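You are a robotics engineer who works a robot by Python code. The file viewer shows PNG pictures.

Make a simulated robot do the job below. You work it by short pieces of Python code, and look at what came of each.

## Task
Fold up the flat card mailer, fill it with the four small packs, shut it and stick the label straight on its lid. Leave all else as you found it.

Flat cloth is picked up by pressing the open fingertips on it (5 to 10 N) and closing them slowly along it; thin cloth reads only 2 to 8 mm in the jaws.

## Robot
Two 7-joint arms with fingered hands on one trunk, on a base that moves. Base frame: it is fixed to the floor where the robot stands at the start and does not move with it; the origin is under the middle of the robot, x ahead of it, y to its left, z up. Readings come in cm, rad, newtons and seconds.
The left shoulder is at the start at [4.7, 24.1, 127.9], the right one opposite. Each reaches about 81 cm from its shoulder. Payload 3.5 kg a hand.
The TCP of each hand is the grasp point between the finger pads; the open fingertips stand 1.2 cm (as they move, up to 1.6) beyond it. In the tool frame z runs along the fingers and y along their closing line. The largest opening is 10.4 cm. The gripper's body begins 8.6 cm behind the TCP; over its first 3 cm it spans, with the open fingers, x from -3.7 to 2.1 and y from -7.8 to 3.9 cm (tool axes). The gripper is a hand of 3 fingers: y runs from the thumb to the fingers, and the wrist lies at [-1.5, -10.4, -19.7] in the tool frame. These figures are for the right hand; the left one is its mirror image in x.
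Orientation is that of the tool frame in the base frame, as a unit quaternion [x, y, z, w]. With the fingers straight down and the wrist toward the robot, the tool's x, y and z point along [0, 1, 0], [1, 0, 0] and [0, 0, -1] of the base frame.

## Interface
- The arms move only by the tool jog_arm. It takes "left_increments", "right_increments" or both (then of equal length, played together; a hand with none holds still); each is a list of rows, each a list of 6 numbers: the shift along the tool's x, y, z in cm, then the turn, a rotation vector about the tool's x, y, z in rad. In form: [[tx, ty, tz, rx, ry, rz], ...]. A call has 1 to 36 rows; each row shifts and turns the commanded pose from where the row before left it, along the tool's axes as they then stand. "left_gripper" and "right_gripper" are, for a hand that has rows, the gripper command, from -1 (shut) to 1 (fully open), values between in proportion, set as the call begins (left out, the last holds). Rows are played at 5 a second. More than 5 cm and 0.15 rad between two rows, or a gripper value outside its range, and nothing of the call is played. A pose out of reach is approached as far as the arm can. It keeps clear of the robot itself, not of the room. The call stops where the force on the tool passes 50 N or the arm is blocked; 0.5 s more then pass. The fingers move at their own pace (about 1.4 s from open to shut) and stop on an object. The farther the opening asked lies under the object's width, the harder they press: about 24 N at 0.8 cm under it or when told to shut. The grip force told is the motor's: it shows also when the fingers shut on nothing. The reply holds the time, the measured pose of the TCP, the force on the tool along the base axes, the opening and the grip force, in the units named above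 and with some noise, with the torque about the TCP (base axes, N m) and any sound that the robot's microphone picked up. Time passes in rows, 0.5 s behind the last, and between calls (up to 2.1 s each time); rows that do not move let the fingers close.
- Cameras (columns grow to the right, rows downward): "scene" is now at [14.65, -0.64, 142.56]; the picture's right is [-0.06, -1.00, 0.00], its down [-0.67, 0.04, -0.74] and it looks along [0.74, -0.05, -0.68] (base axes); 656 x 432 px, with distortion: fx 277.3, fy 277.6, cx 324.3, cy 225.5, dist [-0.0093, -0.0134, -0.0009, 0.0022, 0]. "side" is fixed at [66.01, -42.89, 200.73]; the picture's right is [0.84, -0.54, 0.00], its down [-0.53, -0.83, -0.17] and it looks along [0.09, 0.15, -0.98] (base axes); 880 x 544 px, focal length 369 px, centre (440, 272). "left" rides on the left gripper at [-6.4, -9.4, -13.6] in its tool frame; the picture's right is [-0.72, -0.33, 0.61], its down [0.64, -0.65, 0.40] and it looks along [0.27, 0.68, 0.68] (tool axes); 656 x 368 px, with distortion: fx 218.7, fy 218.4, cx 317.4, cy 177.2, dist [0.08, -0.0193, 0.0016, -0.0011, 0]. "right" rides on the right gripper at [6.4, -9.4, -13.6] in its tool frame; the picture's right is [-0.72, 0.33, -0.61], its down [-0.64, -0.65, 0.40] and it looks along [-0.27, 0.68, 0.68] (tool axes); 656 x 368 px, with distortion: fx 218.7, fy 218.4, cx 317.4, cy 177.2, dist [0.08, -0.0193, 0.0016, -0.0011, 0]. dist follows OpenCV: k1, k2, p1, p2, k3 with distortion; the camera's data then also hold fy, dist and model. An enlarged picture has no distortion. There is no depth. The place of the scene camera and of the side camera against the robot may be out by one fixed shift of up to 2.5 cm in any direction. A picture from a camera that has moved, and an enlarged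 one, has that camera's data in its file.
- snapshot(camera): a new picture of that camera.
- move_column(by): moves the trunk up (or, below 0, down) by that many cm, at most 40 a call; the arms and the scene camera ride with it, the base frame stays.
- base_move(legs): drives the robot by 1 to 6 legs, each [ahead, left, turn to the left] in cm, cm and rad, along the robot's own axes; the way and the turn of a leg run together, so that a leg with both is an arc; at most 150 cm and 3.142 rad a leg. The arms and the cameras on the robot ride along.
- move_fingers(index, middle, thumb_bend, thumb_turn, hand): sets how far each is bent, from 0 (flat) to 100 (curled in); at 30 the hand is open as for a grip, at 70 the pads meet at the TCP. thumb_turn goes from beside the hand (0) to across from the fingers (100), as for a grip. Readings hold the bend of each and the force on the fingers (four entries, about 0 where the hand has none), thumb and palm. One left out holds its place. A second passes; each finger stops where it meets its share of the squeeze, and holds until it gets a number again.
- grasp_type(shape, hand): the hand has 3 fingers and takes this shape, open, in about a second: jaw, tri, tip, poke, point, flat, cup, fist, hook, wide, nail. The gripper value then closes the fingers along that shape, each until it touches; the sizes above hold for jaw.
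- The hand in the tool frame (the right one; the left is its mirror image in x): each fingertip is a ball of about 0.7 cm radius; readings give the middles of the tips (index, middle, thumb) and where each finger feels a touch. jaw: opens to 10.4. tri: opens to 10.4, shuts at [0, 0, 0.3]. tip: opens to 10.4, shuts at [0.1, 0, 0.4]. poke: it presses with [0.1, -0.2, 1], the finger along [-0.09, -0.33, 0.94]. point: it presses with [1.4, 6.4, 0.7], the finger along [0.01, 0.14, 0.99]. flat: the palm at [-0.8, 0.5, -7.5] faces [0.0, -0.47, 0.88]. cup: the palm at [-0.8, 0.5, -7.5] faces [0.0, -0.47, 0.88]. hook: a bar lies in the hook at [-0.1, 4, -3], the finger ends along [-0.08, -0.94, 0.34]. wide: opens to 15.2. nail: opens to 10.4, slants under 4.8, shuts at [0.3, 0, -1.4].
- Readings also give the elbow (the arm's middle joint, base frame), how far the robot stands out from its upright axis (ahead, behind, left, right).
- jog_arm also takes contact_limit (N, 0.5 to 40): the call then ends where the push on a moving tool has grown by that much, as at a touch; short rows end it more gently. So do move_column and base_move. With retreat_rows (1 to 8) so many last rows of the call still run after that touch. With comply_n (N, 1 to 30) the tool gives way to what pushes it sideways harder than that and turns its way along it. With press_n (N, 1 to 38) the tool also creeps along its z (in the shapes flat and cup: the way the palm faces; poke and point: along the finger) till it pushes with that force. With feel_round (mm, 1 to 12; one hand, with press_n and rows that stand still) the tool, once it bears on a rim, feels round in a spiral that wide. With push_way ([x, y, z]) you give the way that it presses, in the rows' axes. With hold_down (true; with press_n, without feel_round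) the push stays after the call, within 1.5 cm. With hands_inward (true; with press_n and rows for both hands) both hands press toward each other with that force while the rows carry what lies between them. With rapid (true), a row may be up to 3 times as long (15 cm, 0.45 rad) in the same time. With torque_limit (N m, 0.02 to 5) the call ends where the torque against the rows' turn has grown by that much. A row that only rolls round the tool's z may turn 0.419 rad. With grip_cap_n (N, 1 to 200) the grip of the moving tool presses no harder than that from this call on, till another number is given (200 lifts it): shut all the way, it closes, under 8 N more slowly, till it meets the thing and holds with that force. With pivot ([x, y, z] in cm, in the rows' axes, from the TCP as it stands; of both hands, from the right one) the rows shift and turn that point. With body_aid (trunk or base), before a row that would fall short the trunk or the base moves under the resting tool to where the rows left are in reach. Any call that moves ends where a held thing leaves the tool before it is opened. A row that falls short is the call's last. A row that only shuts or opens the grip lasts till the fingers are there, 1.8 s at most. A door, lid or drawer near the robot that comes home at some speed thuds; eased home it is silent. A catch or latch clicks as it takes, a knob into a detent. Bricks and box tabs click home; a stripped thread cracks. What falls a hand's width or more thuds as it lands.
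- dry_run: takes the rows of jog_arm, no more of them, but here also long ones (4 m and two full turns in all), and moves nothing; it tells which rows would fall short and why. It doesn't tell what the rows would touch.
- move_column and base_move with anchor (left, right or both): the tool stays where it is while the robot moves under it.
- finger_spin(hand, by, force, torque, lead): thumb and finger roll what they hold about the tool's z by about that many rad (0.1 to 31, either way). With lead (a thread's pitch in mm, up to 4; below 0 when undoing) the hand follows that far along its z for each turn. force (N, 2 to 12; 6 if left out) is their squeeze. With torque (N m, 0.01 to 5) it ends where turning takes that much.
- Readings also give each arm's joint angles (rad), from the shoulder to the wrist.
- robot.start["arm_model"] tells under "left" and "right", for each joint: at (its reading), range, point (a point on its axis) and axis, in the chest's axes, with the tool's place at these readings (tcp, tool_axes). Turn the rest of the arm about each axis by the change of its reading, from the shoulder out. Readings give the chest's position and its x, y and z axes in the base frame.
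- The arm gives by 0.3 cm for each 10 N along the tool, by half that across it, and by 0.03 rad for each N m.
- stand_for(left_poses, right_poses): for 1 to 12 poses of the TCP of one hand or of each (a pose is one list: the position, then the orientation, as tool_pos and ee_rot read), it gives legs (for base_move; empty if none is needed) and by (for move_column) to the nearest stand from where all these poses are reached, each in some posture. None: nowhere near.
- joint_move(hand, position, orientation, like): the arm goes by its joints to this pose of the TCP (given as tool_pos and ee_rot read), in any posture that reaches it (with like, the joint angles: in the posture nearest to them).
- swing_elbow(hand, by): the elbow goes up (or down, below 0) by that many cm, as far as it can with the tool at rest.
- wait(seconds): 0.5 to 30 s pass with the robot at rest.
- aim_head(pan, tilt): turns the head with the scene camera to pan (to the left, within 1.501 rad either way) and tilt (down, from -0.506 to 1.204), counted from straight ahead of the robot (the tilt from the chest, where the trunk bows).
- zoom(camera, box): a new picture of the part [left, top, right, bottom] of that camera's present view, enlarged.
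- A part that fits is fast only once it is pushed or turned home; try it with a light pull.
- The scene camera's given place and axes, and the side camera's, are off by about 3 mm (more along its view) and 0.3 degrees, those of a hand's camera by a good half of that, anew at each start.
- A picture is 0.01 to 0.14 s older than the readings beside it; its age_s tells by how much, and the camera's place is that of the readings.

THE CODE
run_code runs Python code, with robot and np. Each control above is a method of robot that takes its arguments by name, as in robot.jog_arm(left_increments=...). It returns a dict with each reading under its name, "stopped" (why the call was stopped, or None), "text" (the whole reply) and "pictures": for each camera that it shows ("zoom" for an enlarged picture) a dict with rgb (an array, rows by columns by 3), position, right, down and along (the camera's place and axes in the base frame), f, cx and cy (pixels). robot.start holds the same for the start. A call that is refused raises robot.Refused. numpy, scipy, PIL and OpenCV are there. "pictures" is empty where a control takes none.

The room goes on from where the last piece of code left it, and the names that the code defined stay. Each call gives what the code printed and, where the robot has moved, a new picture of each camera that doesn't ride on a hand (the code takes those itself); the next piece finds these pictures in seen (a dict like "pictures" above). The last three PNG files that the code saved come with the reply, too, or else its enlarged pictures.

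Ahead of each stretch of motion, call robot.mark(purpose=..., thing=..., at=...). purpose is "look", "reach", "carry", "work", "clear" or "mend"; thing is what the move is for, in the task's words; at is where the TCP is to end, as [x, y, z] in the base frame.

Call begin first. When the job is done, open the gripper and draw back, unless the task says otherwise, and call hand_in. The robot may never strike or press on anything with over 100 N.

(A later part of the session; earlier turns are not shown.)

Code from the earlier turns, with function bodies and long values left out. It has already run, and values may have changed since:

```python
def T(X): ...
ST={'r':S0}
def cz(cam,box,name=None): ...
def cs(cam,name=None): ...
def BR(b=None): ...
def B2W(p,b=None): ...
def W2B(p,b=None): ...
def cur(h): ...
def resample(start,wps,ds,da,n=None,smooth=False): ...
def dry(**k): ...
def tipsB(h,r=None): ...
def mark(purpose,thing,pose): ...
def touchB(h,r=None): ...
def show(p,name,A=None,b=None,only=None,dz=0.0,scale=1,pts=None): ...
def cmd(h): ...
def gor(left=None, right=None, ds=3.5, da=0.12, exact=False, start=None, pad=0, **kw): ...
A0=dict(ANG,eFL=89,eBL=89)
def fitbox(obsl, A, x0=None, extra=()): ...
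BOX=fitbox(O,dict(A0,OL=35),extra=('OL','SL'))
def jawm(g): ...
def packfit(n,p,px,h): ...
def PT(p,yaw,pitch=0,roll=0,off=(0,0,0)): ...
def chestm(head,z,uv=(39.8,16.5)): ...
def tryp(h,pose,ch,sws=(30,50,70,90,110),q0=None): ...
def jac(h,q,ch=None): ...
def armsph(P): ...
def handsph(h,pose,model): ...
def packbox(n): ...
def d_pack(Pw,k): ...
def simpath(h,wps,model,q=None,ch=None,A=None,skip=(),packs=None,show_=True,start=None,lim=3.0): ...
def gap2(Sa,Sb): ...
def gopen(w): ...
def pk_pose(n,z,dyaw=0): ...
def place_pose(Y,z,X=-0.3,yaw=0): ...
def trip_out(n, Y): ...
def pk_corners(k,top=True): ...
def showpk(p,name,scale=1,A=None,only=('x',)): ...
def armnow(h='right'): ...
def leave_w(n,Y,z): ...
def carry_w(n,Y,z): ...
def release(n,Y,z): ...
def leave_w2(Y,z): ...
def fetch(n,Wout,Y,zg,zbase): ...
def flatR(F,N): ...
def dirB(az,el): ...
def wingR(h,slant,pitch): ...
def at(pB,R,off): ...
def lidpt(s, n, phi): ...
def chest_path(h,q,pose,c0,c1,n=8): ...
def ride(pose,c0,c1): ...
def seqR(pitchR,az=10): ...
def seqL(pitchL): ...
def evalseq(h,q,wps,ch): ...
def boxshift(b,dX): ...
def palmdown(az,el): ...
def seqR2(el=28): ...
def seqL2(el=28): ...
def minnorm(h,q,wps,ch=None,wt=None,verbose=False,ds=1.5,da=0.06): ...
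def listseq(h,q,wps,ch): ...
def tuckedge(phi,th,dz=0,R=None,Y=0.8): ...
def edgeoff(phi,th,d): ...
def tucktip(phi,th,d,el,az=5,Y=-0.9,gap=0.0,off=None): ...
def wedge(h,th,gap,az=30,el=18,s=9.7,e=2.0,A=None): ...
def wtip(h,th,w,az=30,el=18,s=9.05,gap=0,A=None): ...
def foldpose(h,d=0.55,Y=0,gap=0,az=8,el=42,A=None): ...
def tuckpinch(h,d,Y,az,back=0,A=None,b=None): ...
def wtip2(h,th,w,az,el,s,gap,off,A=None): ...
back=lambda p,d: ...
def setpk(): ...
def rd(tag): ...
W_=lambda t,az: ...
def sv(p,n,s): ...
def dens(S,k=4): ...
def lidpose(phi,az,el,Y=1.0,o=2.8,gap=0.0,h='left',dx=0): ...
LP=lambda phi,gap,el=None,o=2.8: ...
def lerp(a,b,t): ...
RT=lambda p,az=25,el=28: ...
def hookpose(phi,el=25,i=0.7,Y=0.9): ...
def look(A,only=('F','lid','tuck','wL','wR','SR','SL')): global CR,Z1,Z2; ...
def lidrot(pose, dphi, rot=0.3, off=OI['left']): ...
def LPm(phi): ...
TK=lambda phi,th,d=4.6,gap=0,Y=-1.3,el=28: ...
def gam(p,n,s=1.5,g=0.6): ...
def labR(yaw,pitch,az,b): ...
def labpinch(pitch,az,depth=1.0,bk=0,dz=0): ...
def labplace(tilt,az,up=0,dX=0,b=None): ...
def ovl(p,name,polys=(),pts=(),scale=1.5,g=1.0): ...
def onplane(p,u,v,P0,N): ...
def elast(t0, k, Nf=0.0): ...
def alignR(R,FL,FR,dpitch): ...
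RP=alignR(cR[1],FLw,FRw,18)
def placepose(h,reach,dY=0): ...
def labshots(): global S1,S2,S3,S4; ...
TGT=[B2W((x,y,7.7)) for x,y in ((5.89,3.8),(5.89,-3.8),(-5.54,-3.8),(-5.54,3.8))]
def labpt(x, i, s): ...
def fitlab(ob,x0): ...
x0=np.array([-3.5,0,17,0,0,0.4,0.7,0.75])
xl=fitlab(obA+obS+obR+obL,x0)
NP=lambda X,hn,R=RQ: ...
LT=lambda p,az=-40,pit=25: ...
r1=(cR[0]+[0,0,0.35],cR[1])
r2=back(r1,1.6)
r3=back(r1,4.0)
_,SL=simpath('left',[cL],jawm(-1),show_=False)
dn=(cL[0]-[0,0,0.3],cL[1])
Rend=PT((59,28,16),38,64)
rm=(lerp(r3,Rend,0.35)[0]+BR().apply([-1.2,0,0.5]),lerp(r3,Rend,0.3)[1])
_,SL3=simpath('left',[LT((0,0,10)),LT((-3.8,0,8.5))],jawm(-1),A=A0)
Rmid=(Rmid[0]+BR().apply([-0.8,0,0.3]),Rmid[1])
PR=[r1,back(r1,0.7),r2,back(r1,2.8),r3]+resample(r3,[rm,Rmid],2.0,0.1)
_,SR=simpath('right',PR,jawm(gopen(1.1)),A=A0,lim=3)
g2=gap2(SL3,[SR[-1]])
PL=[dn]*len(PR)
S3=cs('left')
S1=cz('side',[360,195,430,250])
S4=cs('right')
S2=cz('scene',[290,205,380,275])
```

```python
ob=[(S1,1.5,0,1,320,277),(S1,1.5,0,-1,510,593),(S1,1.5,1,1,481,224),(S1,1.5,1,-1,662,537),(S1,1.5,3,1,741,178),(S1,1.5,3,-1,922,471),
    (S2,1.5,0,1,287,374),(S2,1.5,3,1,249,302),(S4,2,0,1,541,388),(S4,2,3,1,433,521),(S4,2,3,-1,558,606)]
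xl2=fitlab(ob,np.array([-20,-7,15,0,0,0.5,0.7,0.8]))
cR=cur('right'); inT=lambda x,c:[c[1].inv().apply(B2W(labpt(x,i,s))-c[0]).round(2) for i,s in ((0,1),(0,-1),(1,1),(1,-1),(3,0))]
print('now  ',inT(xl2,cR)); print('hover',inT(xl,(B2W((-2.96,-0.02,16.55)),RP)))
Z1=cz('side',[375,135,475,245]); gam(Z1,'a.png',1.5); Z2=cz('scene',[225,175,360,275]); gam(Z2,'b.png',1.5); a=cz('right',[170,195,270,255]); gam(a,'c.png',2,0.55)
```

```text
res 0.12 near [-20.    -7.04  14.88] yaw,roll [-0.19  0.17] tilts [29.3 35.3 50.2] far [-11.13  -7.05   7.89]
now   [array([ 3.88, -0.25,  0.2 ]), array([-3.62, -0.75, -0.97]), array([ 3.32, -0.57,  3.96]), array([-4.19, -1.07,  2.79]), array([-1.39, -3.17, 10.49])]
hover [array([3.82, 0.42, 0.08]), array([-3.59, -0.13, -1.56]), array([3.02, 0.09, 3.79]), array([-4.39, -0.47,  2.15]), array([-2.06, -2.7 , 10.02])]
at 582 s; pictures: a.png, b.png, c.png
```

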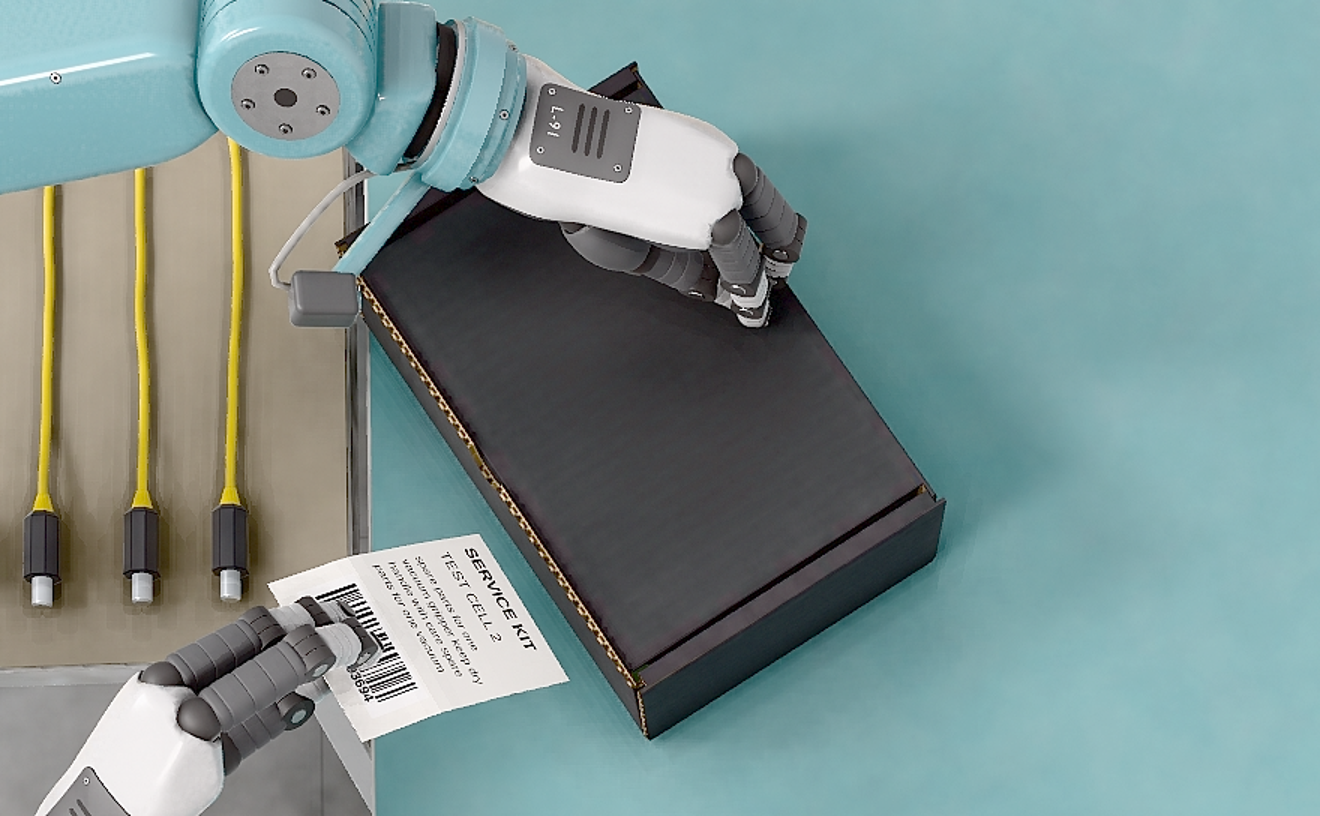

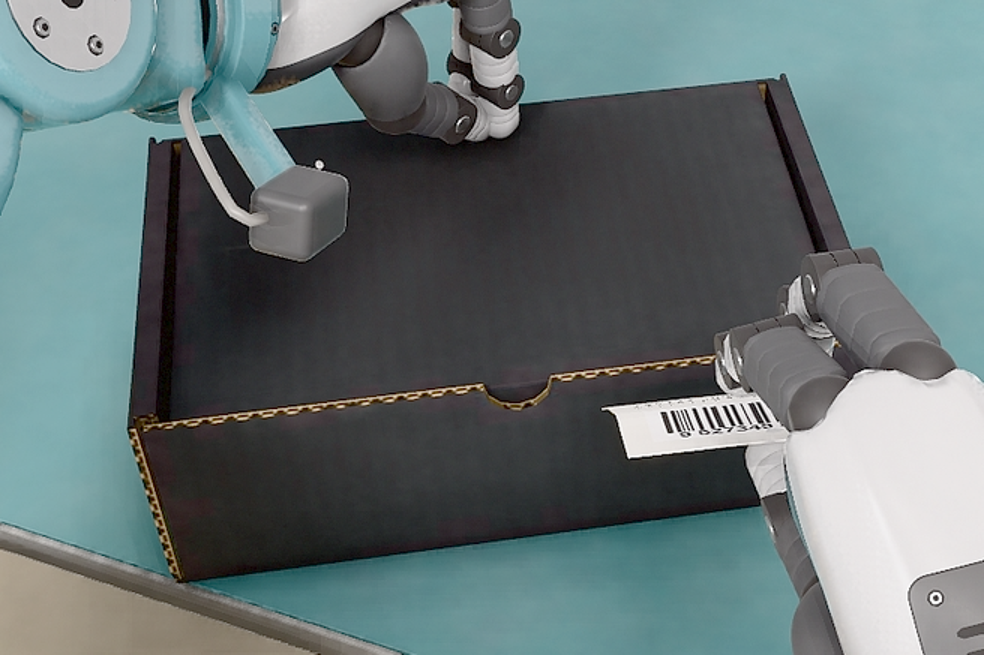

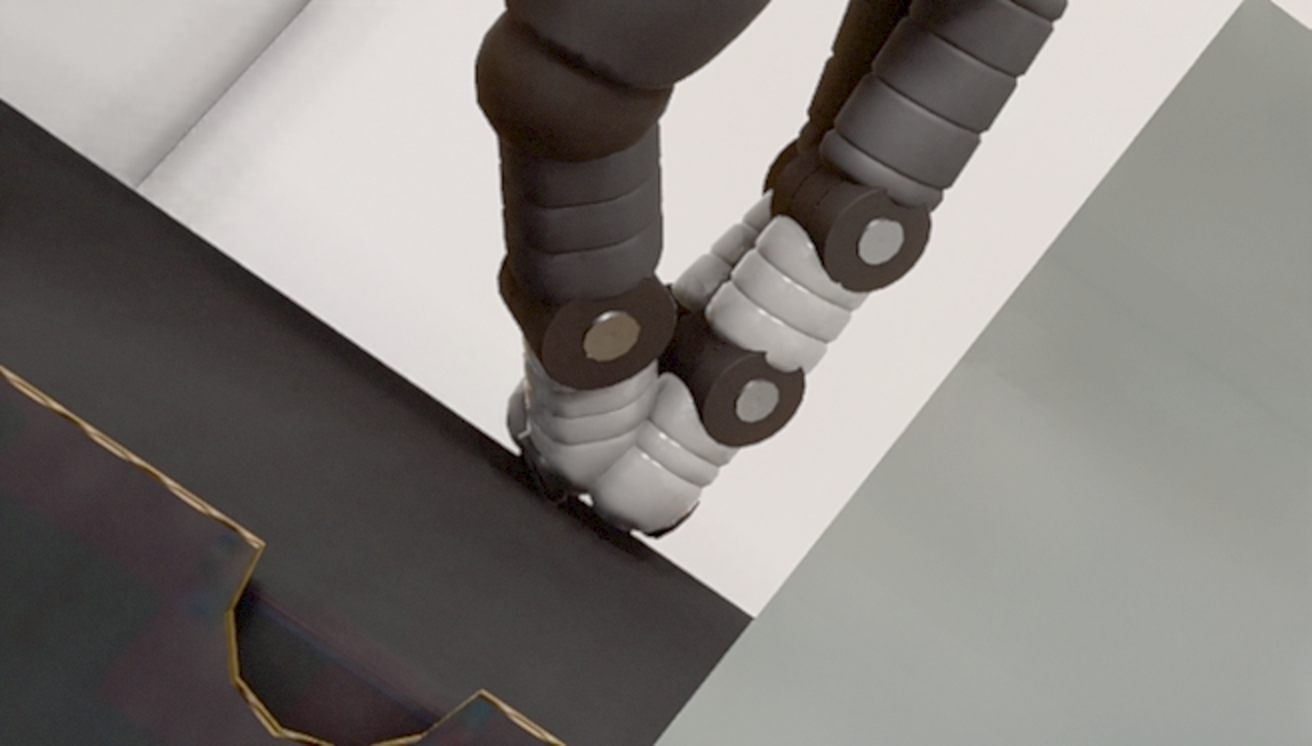

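```python
o1=[('OR',-7.8,-12.1,650,739),('OR',7.8,-12.1,936,559),('OL',7.8,19.6,635,62),('OR',7.8,-19.6,945,500),('OL',-7.8,19.6,335,243),('OR',-7.8,-19.6,643,690)]
o2=[('OL',-7.8,19.6,128,430),('OL',-7.8,12.1,179,582),('F',-14.1,0,518,408),('OR',7.8,-19.6,784,75),('OL',7.8,19.6,151,140)]
obs=[(Z1,n,x,y,px/1.5,py/1.5) for n,x,y,px,py in o1]+[(Z2,n,x,y,px/1.5,py/1.5) for n,x,y,px,py in o2]
FLw,FRw,Nw=[B2W(labpt(xl2,*k)) for k in ((0,1),(0,-1),(0,0))]; FMw=B2W(labpt(xl2,3,0))
b=fitbox(obs,A0); BOX.update(b); setpk(); print('front-left corner',T(B2W((-7.8,12.25,0))).round(1))
cR=cur('right'); RP=alignR(cR[1],FLw,FRw,-1.5); print((BR().inv()*RP).as_matrix().round(2))
nt=cR[1].inv().apply(Nw-cR[0])+[0,0.68,0]; print(nt)
NP=lambda X,hn,R=None,Y=0: at(np.array([X,Y,7.76+hn]),RP if R is None else R,nt)
hov=NP(6.0-9.1,9.0); c=cmd('right')
u0=(c[0]+BR().apply([0.3,0,1.6]),c[1]); u1=lerp(c,hov,0.25); u1=(np.r_[u1[0][:2],99.0],u1[1]); u2=lerp(c,hov,0.75); u2=(np.r_[u2[0][:2],98.3],u2[1])
PR=[c]+resample(c,[u0],0.9,0.1)+resample(u0,[u1,u2],2.0,0.08)+resample(u2,[hov],1.2,0.05)
cL=cmd('left'); waitL=LT((3.2,7.0,13.4),-38); l1=(cL[0]+BR().apply([0,0.4,2.2]),cL[1]); PL=resample(cL,[l1],0.9,0.1)+resample(l1,[waitL],1.6,0.07); PL+=[PL[-1]]*(len(PR)-len(PL)); print(len(PR),len(PL))
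_,SR=simpath('right',PR,jawm(-1),A=A0,lim=3); _,SL=simpath('left',PL,jawm(-1),A=A0,lim=2); print(gap2([SL[-1]],SR))
fm=cR[1].inv().apply(FMw-cR[0]); print(np.array([W2B(p[0]+p[1].apply(fm)) for p in PR]).round(1)); dry(left=PL,right=PR,exact=True)
```

```text
res 0.15 u,v,a,roll [73.83 49.02] [33.45 -0.01] {}
front-left corner [60.6 54.9 80. ]
yaw err -2.52 roll 0.17
[[-0.17  0.39  0.91]
 [ 0.99  0.07  0.15]
 [ 0.    0.92 -0.4 ]]
[ 0.13  0.18 -0.38]
14 14
right 13 pts; end q [ 0.89  0.13 -0.97  1.43 -1.1  -0.64  1.6 ] sw 40 elb [50.  4. 92.] board 19.9
     
left 7 pts; end q [ 1.1   0.27 -0.51  1.24  0.77 -0.9  -0.17] sw 32 elb [29. 56. 98.] board 60.4
     B:1.8@0(middle0) lid:1.1@0(thumb0)
(np.float64(6.0), 12, 13)
[[-9.8 -6.2  7.9]
 [-9.6 -6.2  8.7]
 [-9.5 -6.2  9.5]
 [-8.  -5.6 10.4]
 [-6.6 -4.9 11.3]
 [-5.  -4.3 11.7]
 [-3.3 -3.6 11.6]
 [-1.6 -2.9 11.4]
 [ 0.1 -2.3 11.3]
 [ 1.8 -1.6 11.2]
 [ 2.8 -1.2 10.7]
 [ 3.8 -0.8 10.3]
 [ 4.7 -0.4  9.8]
 [ 5.7 -0.   9.4]]
14 rows: every row is in reach
left fingertips at the last pose, as now bent (base frame): [[91.5, 7.4, 93.4], [92.2, 8.8, 93.4], [91.5, 8.2, 93.5]]
right fingertips at the last pose, as now bent (base frame): [[86.5, 1.7, 97.4], [86.9, 0.1, 97.5], [85.6, 1.0, 95.1]]
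at 582 s; pictures: scene, side
```

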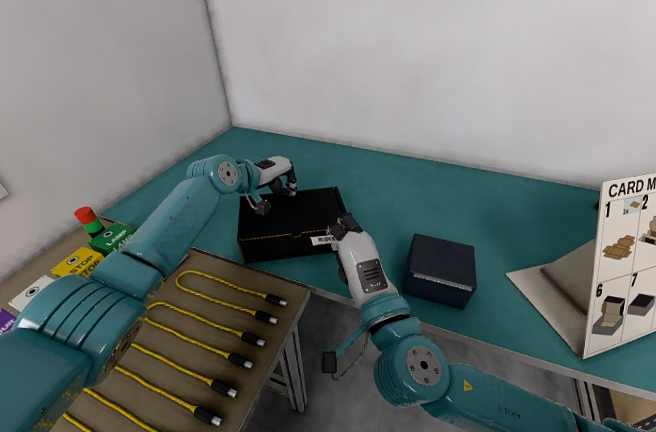

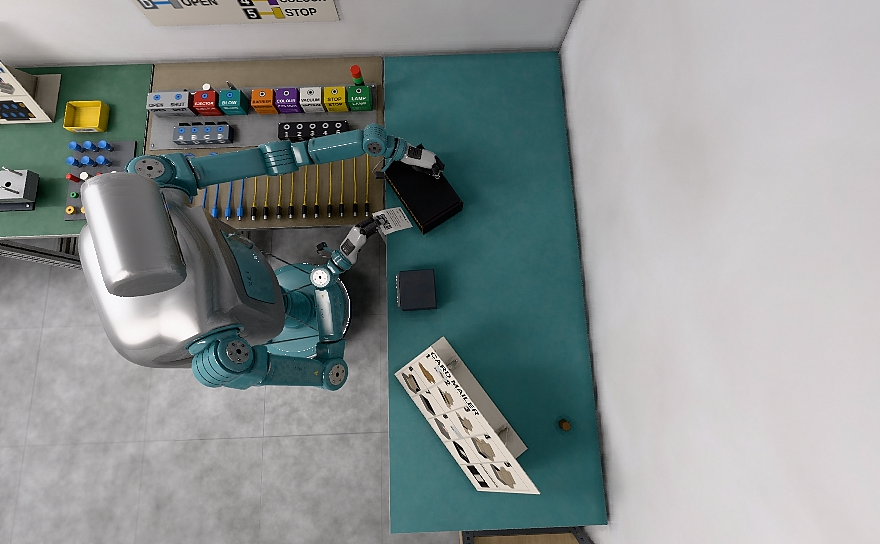

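```python
mark('mend','label',hov)
r=gor(PL,PR,exact=True,right_gripper=-1); print(tipsB('left'),tipsB('right'),r['right_fingertips'],r.get('right_touch'))
TGT=[B2W((x,y,7.7)) for x,y in ((5.8,3.8),(5.8,-3.8),(-5.63,-3.8),(-5.63,3.8))]
S1=cz('side',[402,155,452,197]); sv(S1,'a.png',1.5); S3=cz('left',[330,40,490,250]); sv(S3,'b.png',2); S4=cs('right'); sv(S4,'c.png',2)
```

```text
t 585.2 stopped: None
  >> left joints allow a turn about the tool's z of: [0.873, -1.92]
  >> right joints allow a turn about the tool's z of: [1.047, -5.585]
  L B [ 3.04  6.91 13.62] F [-0.5   0.21 -0.4 ] w 0.01 g 24.3 ff [0.0, 0.1, 0.0, 0.0, 0.1, 0.1] elbT [28.46 56.2  98.43]
  R B [-2.68 -0.17 16.41] F [-0.1  0.  -0.3] w 0.24 g 11.6 ff [5.3, 2.2, 0.0, 0.0, 6.9, 0.0] elbT [49.96  4.02 92.3 ]
[[ 2.96  6.09 13.38]
 [ 3.62  7.55 13.5 ]
 [ 2.94  6.98 13.43]] [[-2.33  0.42 16.6 ]
 [-2.08 -1.18 16.8 ]
 [-2.84 -0.21 15.67]] [[0.52, 0.35, 0.33], [-1.1, 0.53, 0.23], [-0.01, -0.75, 0.14]] [[0.54, -0.11, 0.12], [-1.16, -0.14, 0.2], [-0.02, -0.25, 0.16]]
at 585 s; pictures: scene, side, a.png, b.png, c.png
```

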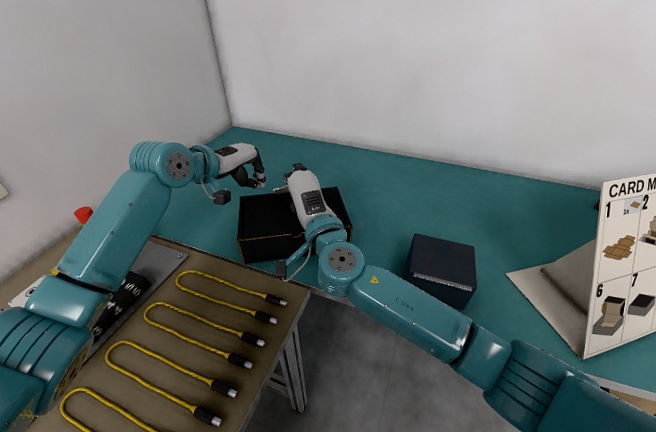

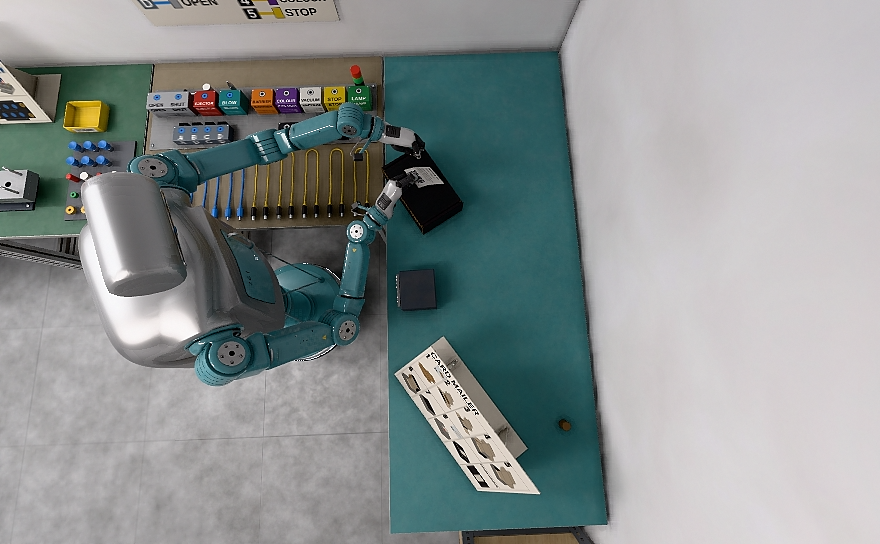

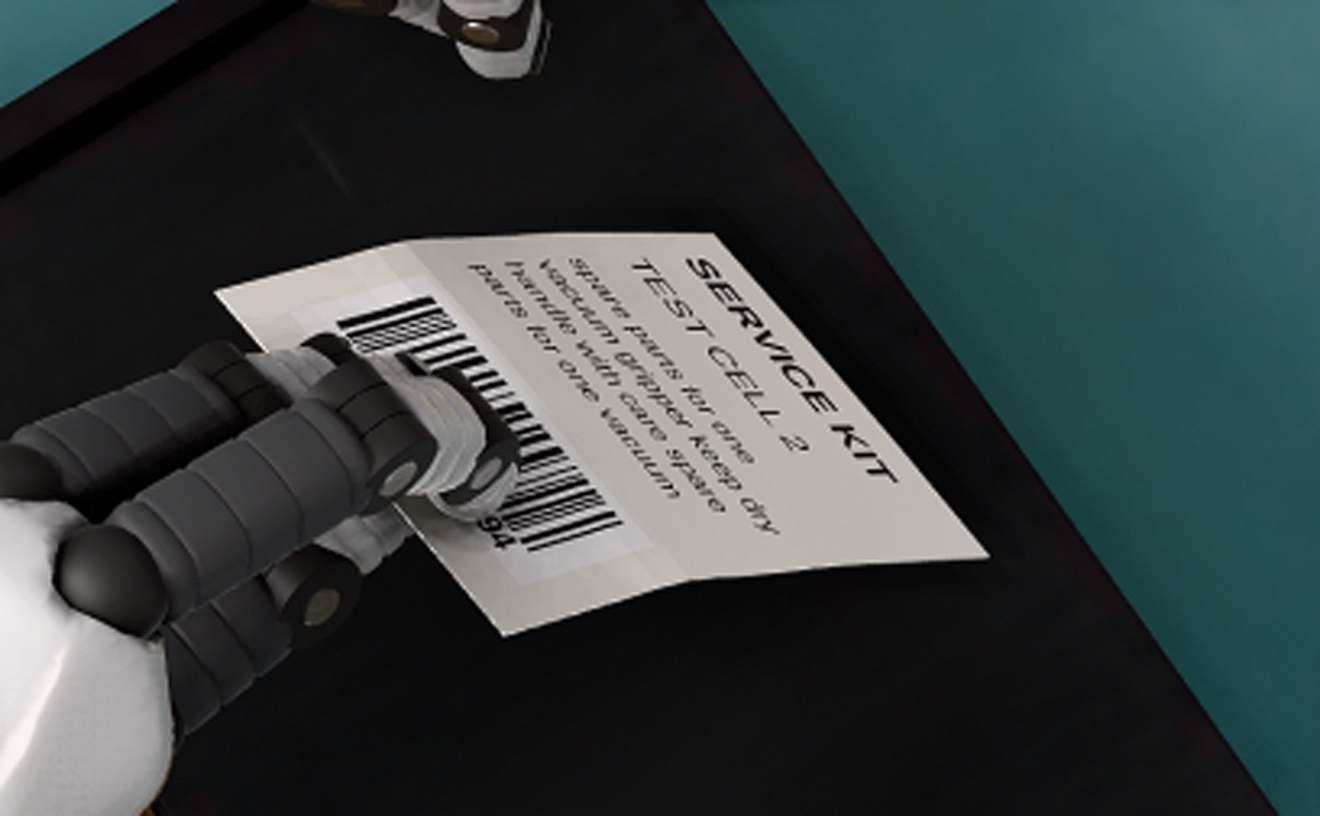

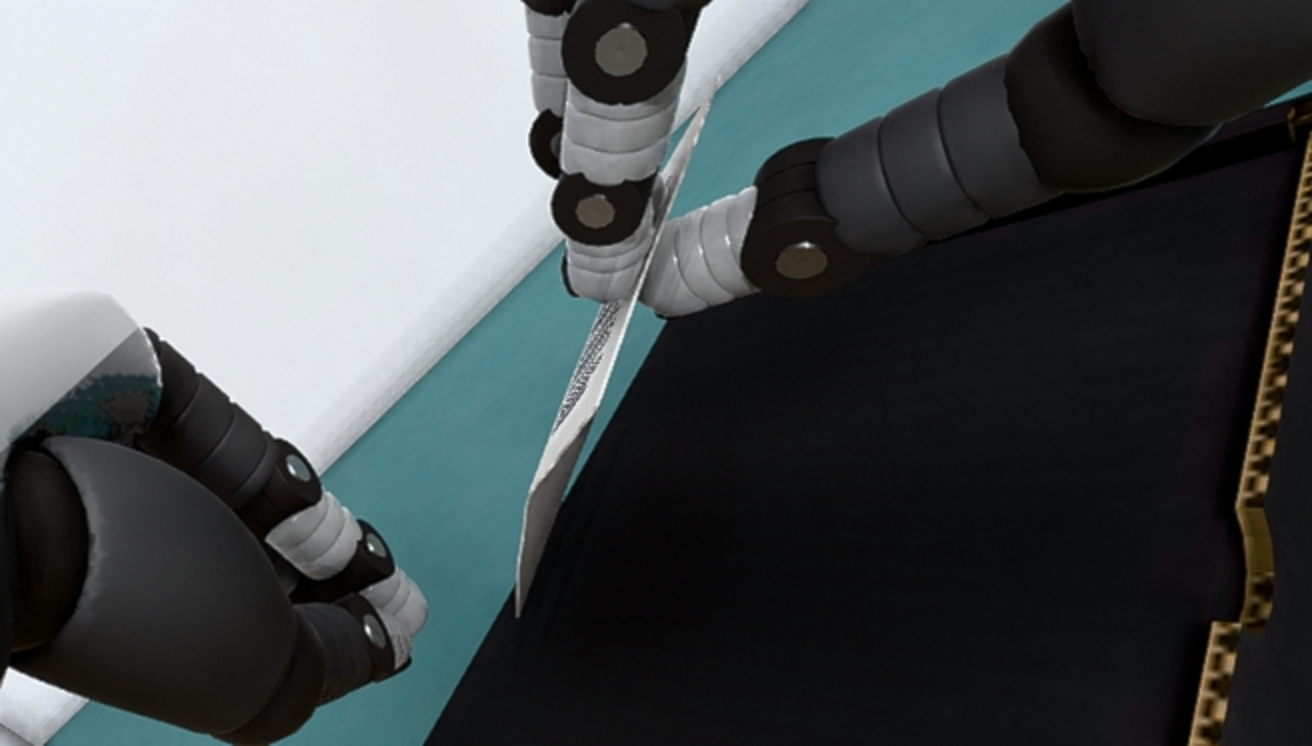

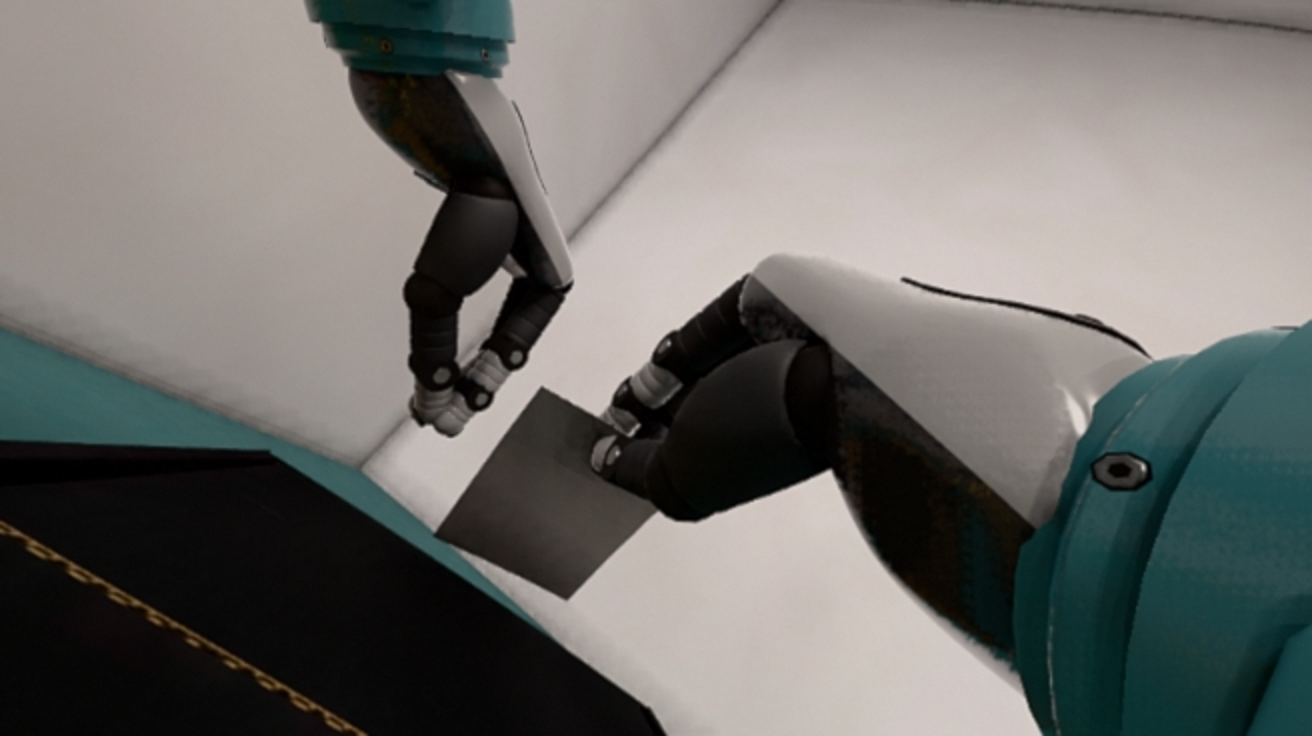

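```python
obA=[(S1,1.5,0,1,215,292),(S1,1.5,0,-1,505,636),(S1,1.5,1,1,406,241),(S1,1.5,1,-1,687,580),(S1,1.5,3,1,714,234),(S1,1.5,3,-1,990,556)]
obR=[(S4,2,0,1,541,387),(S4,2,3,1,435,536),(S4,2,3,-1,567,600)]
obL=[(S3,2,0,-1,719,78),(S3,2,0,1,597,408),(S3,2,1,1,530,492),(S3,2,3,1,518,616)]
xl3=fitlab(obA+obR+obL,x0); fitlab(obA+obR,x0); fitlab(obA+obL,x0)
print([labpt(xl3,3,s).round(2) for s in (1,-1)])
S5=cz('side',[375,135,475,245]); show(S5,'a.png',A0,only=['F','SL','SR','OR','B'],scale=1.5)
```

```text
res 0.19 near [-3.28 -0.08 16.55] yaw,roll [ 3.31 -7.31] tilts [31.7 32.5 56.2] far [ 5.33 -0.5   9.39]
res 0.09 near [-3.33 -0.14 16.64] yaw,roll [ 3.3  -7.12] tilts [31.3 36.1 53.2] far [ 5.33 -0.54  9.43]
res 0.07 near [-3.28 -0.06 16.51] yaw,roll [ 3.47 -7.2 ] tilts [31.5 41.6 48.2] far [ 5.39 -0.45  9.2 ]
[array([5.12, 3.27, 8.91]), array([ 5.55, -4.27,  9.88])]
at 585 s; pictures: a.png
```

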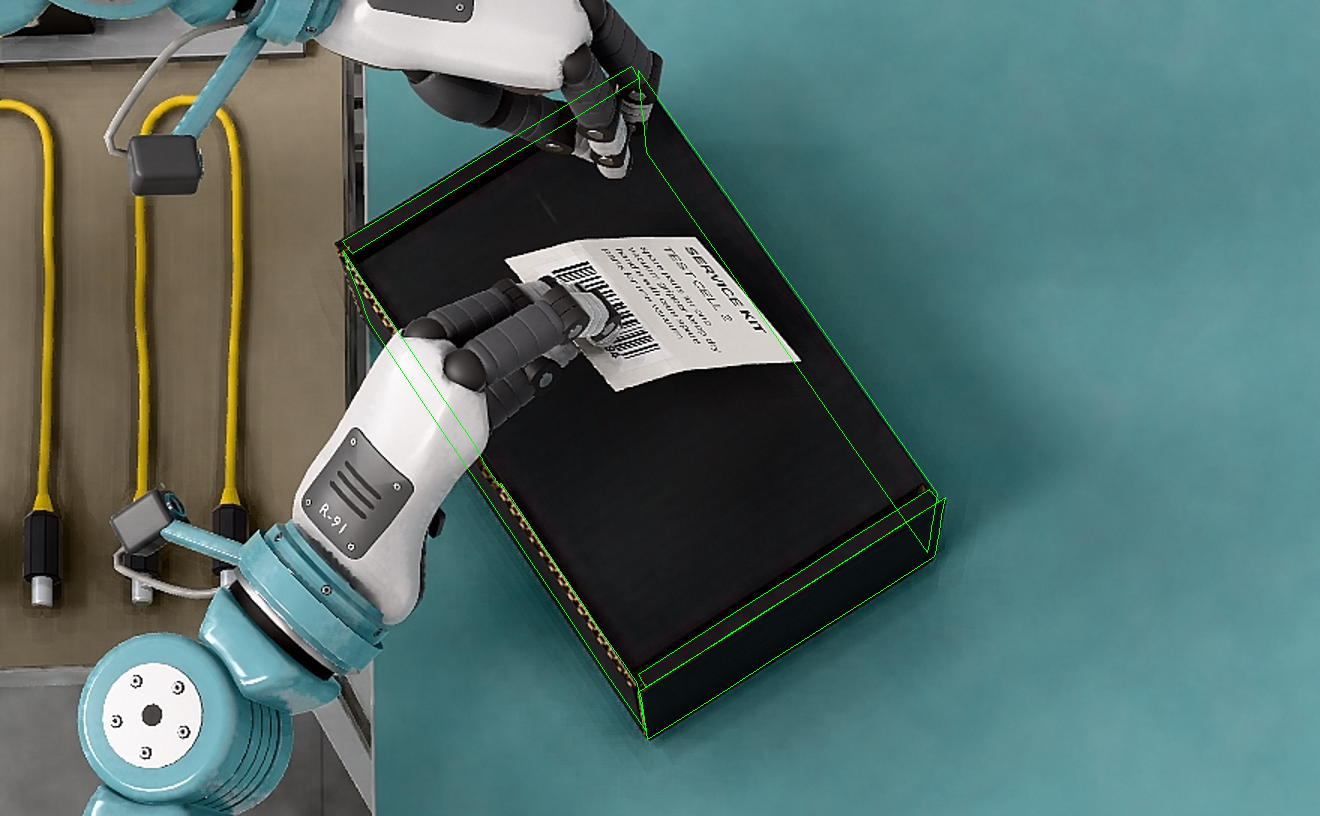

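```python
c=cmd('right'); nt=c[1].inv().apply(B2W(xl3[:3])-c[0])
RP=alignR(c[1],B2W(labpt(xl3,3,1)),B2W(labpt(xl3,3,-1)),0)
p=NP(6.0-8.65,7.2+0.7); simpath('right',[p],jawm(-1),A=A0,lim=3)
mark('carry','label',p)
r=gor(None,[p],ds=0.5,da=0.04); print(r['right_fingertips'],r.get('right_touch'))
S1=cz('side',[402,155,452,197]); ovl(S1,'a.png',[TGT]); S3=cz('left',[330,40,490,250]); ovl(S3,'b.png',[TGT],scale=2); S4=cs('right'); sv(S4,'c.png',2)
```

```text
yaw err 3.31 roll -7.31
right 3 pts; end q [ 0.87  0.07 -0.97  1.34 -1.2  -0.72  1.78] sw 38 elb [49.  5. 92.] board 23.4
     
t 586.4 stopped: None
  >> right joints allow a turn about the tool's z of: [1.047, -5.76]
  L B [ 3.03  6.92 13.61] F [ 0.1 -0.4 -0.5] w 0.01 g 24.2 ff [0.1, 0.1, 0.0, 0.0, 0.0, 0.0] elbT [28.46 56.2  98.43]
  R B [-2.08 -0.06 15.6 ] F [0.2 0.2 0. ] w 0.24 g 11.9 ff [5.4, 2.2, 0.1, 0.1, 7.0, 0.1] elbT [48.76  5.54 92.13]
[[0.52, 0.35, 0.33], [-1.1, 0.53, 0.23], [-0.01, -0.75, 0.14]] [[0.49, -0.12, 0.12], [-1.2, -0.06, 0.25], [0.01, -0.21, 0.19]]
at 586 s; pictures: scene, side, a.png, b.png, c.png
```

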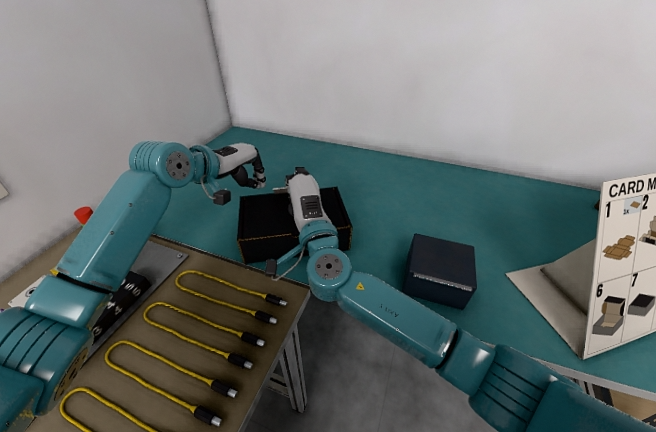

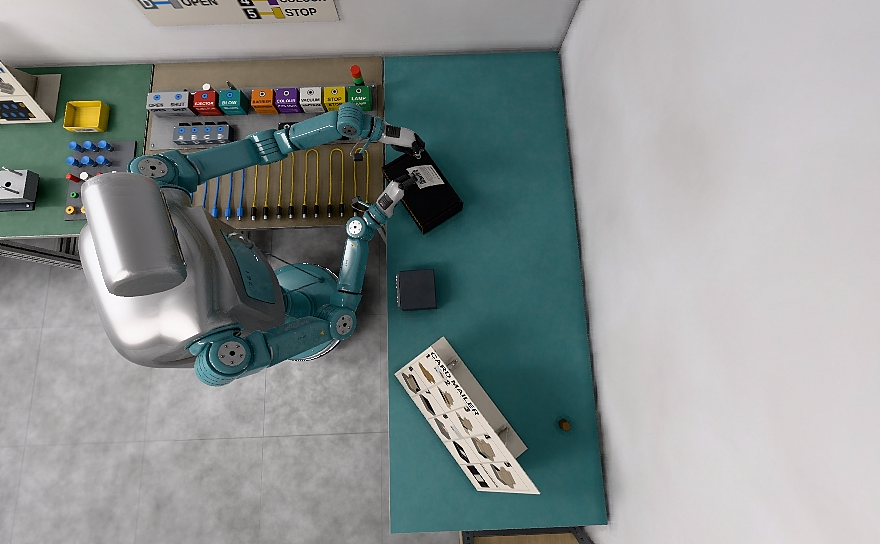

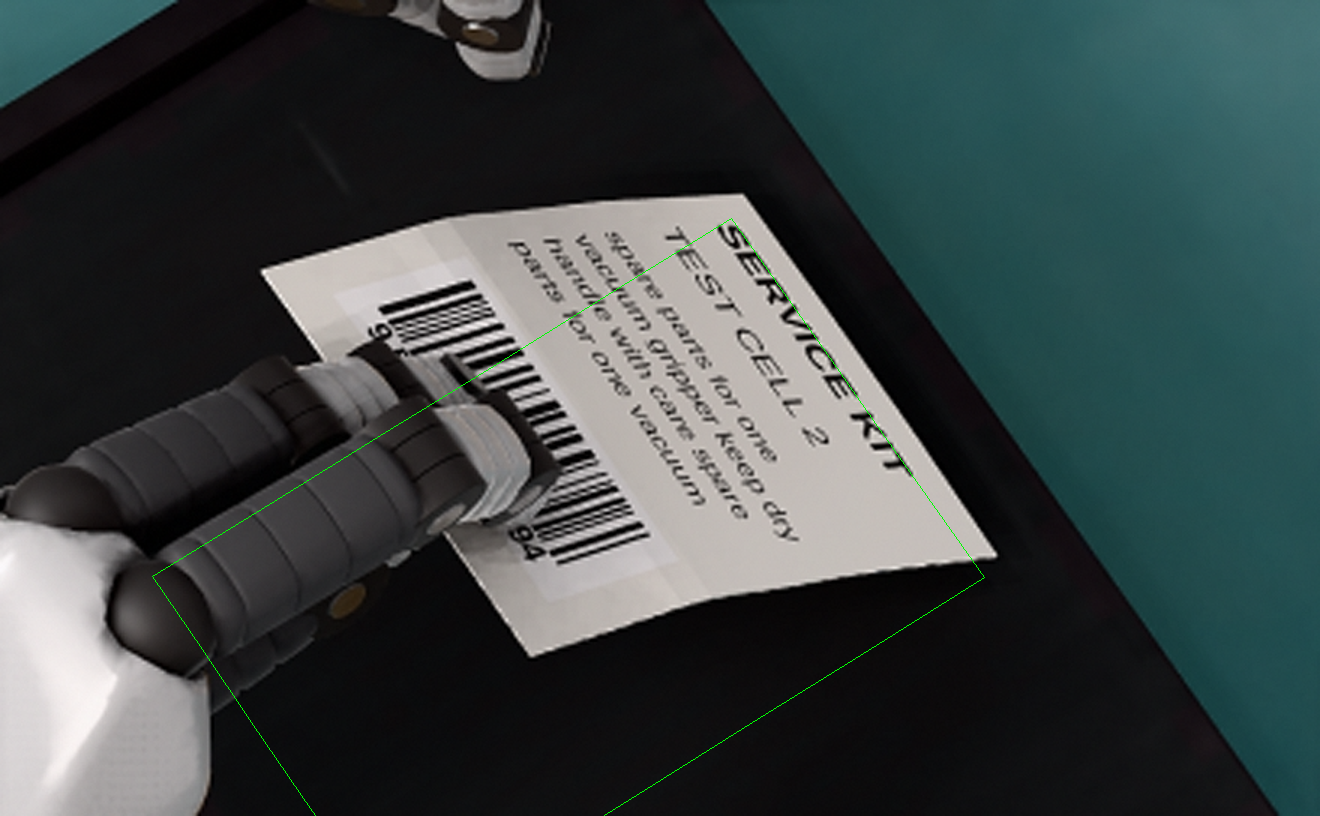

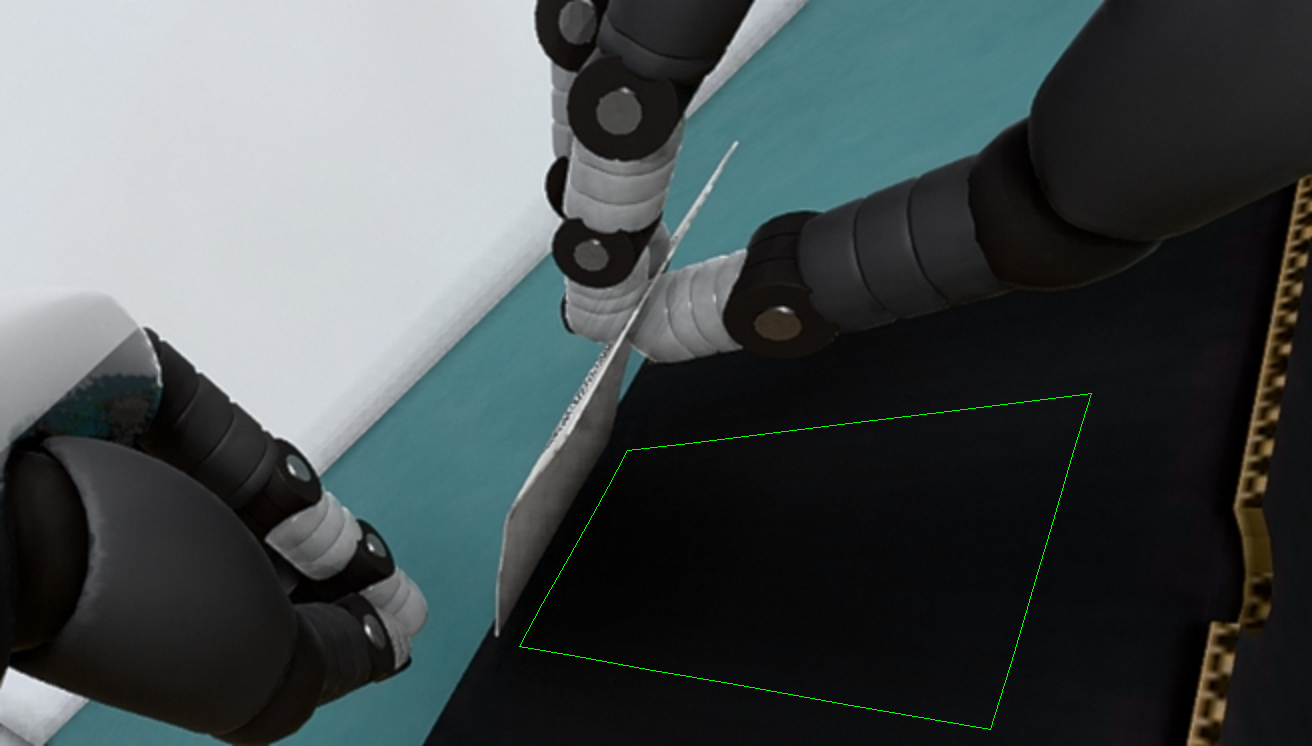

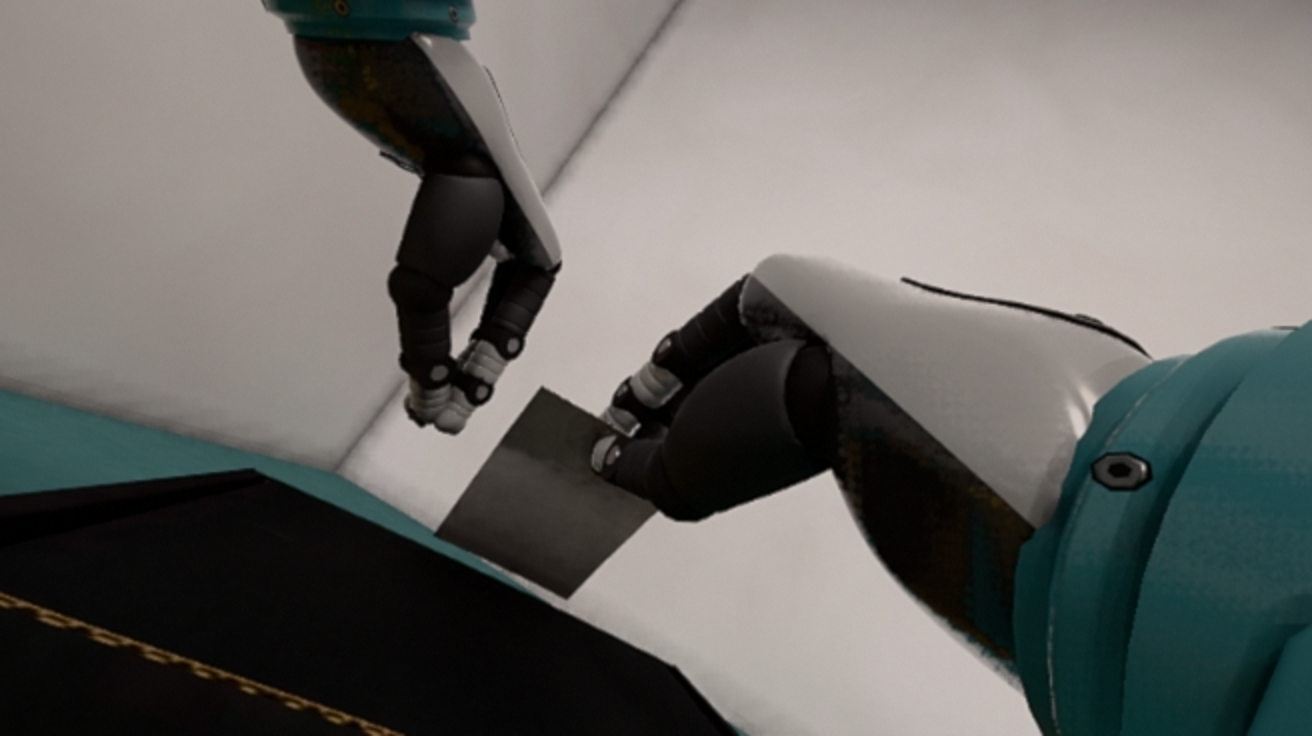

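```python
obA=[(S1,1.5,0,1,260,270),(S1,1.5,0,-1,531,657),(S1,1.5,1,1,454,217),(S1,1.5,1,-1,713,599),(S1,1.5,3,1,743,194),(S1,1.5,3,-1,997,555)]
obR=[(S4,2,0,1,541,387),(S4,2,3,1,435,536),(S4,2,3,-1,567,600)]
obL=[(S3,2,0,-1,737,143),(S3,2,1,1,508,517),(S3,2,3,1,497,635)]
xl4=fitlab(obA+obR+obL,x0); fitlab(obA+obR,x0); fitlab(obA+obL,x0)
c=cmd('right'); nt=c[1].inv().apply(B2W(xl4[:3])-c[0]); RP=alignR(c[1],B2W(labpt(xl4,3,1)),B2W(labpt(xl4,3,-1)),0)
P=[NP(6.0-rc,hn) for hn,rc in ((7.2,8.68),(6.7,9.07),(6.2,9.42),(5.6,9.8),(5.0,10.13),(4.6,10.32),(4.2,10.48),(3.8,10.6),(3.45,10.7))]
simpath('right',P,jawm(-1),A=A0,lim=6); print(W2B(P[-1][0]))
q_,S_=simpath('right',P,jawm(gopen(1.2)),A=A0,lim=2); print('cam',T(P[-1][0]+P[-1][1].apply([6.4,-9.8,-14.2])),'wrist',T(P[-1][0]+P[-1][1].apply([-1.5,-10.4,-19.7])))
```

```text
res 0.21 near [-2.63 -0.03 15.69] yaw,roll [-0.16 -0.  ] tilts [31.8 32.1 55.6] far [ 5.99 -0.06  8.52]
res 0.07 near [-2.69 -0.1  15.77] yaw,roll [-0.18  0.09] tilts [30.5 36.7 52.2] far [ 5.98 -0.11  8.55]
res 0.1 near [-2.62 -0.01 15.63] yaw,roll [0.02 0.15] tilts [31.4 40.7 48.1] far [6.06 0.01 8.32]
yaw err -0.16 roll -0.0
right 4 pts; end q [ 0.81  0.09 -1.03  1.32 -1.34 -0.76  1.93] sw 39 elb [48.  4. 90.] board 24.4
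     F:0.8@3(thumb3) lid:0.9@3(thumb3) tuck:0.9@3(thumb3) teal:5.8@3(body12) reach:3.3@0() jlim:4.7@0(q2)
[-4.28 -0.05 11.09]
right 4 pts; end q [ 0.81  0.09 -1.03  1.32 -1.34 -0.76  1.93] sw 39 elb [48.  4. 90.] board 24.4
     F:0.6@3(thumb3) lid:0.6@3(thumb3) tuck:0.6@3(thumb3)
cam [52.99 41.03 88.26] wrist [54.05 31.47 88.83]
at 586 s; pictures: scene, side
```

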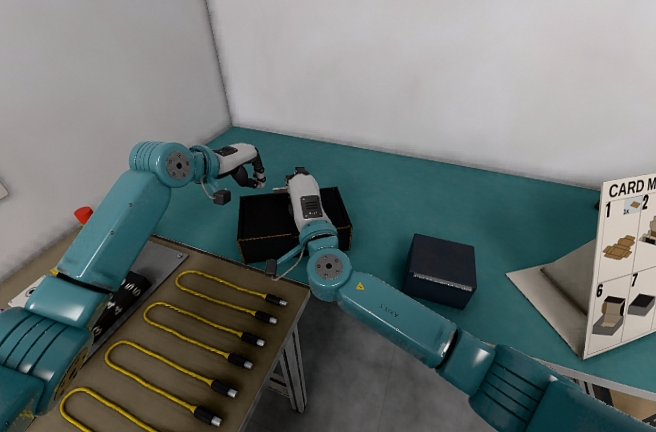

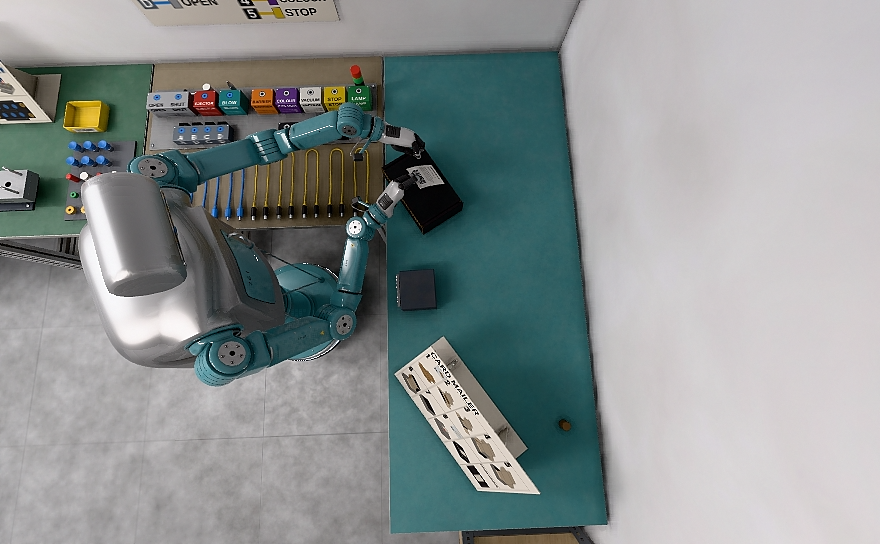

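```python
cL=cmd('left'); PL=[cL]*6+resample(cL,[LT((3.65,2.8,12.0),-38),LT((3.7,0.6,10.7),-38),LT((3.7,0,9.5),-38)],1.2,0.1); PR=P+[P[-1]]*(len(PL)-len(P))
_,SL=simpath('left',PL[6:]+[LT((3.7,0,8.0),-38)],jawm(-1),A=A0,lim=2); g2=gap2(SL,[S_[-1]]); print(g2,len(PL)); assert g2[0]>1.0
mark('carry','label',P[-1])
r=gor(PL,PR,exact=True); print(tipsB('left'),tipsB('right'))
S1=cz('side',[400,155,455,200]); ovl(S1,'a.png',[TGT]); S3=cs('left'); ovl(S3,'b.png',[TGT],scale=2,g=0.8); S2=cz('scene',[250,175,330,240]); ovl(S2,'c.png',[TGT],g=0.8)
```

```text
left 7 pts; end q [ 1.12  0.11 -0.61  1.01  0.68 -0.71 -0.14] sw 32 elb [31. 52. 98.] board 58.3
     B:2.0@6(middle0) lid:-0.8@6(thumb0)
(np.float64(1.3), 6, 7) 13
t 589.6 stopped: None
  >> left joints allow a turn about the tool's z of: [0.524, -1.571]
  >> right joints allow a turn about the tool's z of: [0.873, -5.585]
  L B [ 3.48 -0.05  9.66] F [ 0.3  0.4 -0.5] w 0.01 g 24.1 ff [0.0, 0.1, 0.0, 0.1, 0.1, 0.1] elbT [31.72 51.83 98.52]
  R B [-4.01  0.01 11.13] F [-0.6   0.21 -0.2 ] w 0.28 g 12.1 ff [6.3, 2.7, 0.0, 0.1, 8.4, 0.0] elbT [47.55  4.59 90.62]
[[ 3.41 -0.86  9.42]
 [ 4.07  0.59  9.54]
 [ 3.39  0.03  9.47]] [[-3.68  0.76 11.33]
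 [-3.47 -1.07 11.4 ]
 [-4.2   0.15 10.49]]
at 590 s; pictures: scene, side, a.png, b.png, c.png
```

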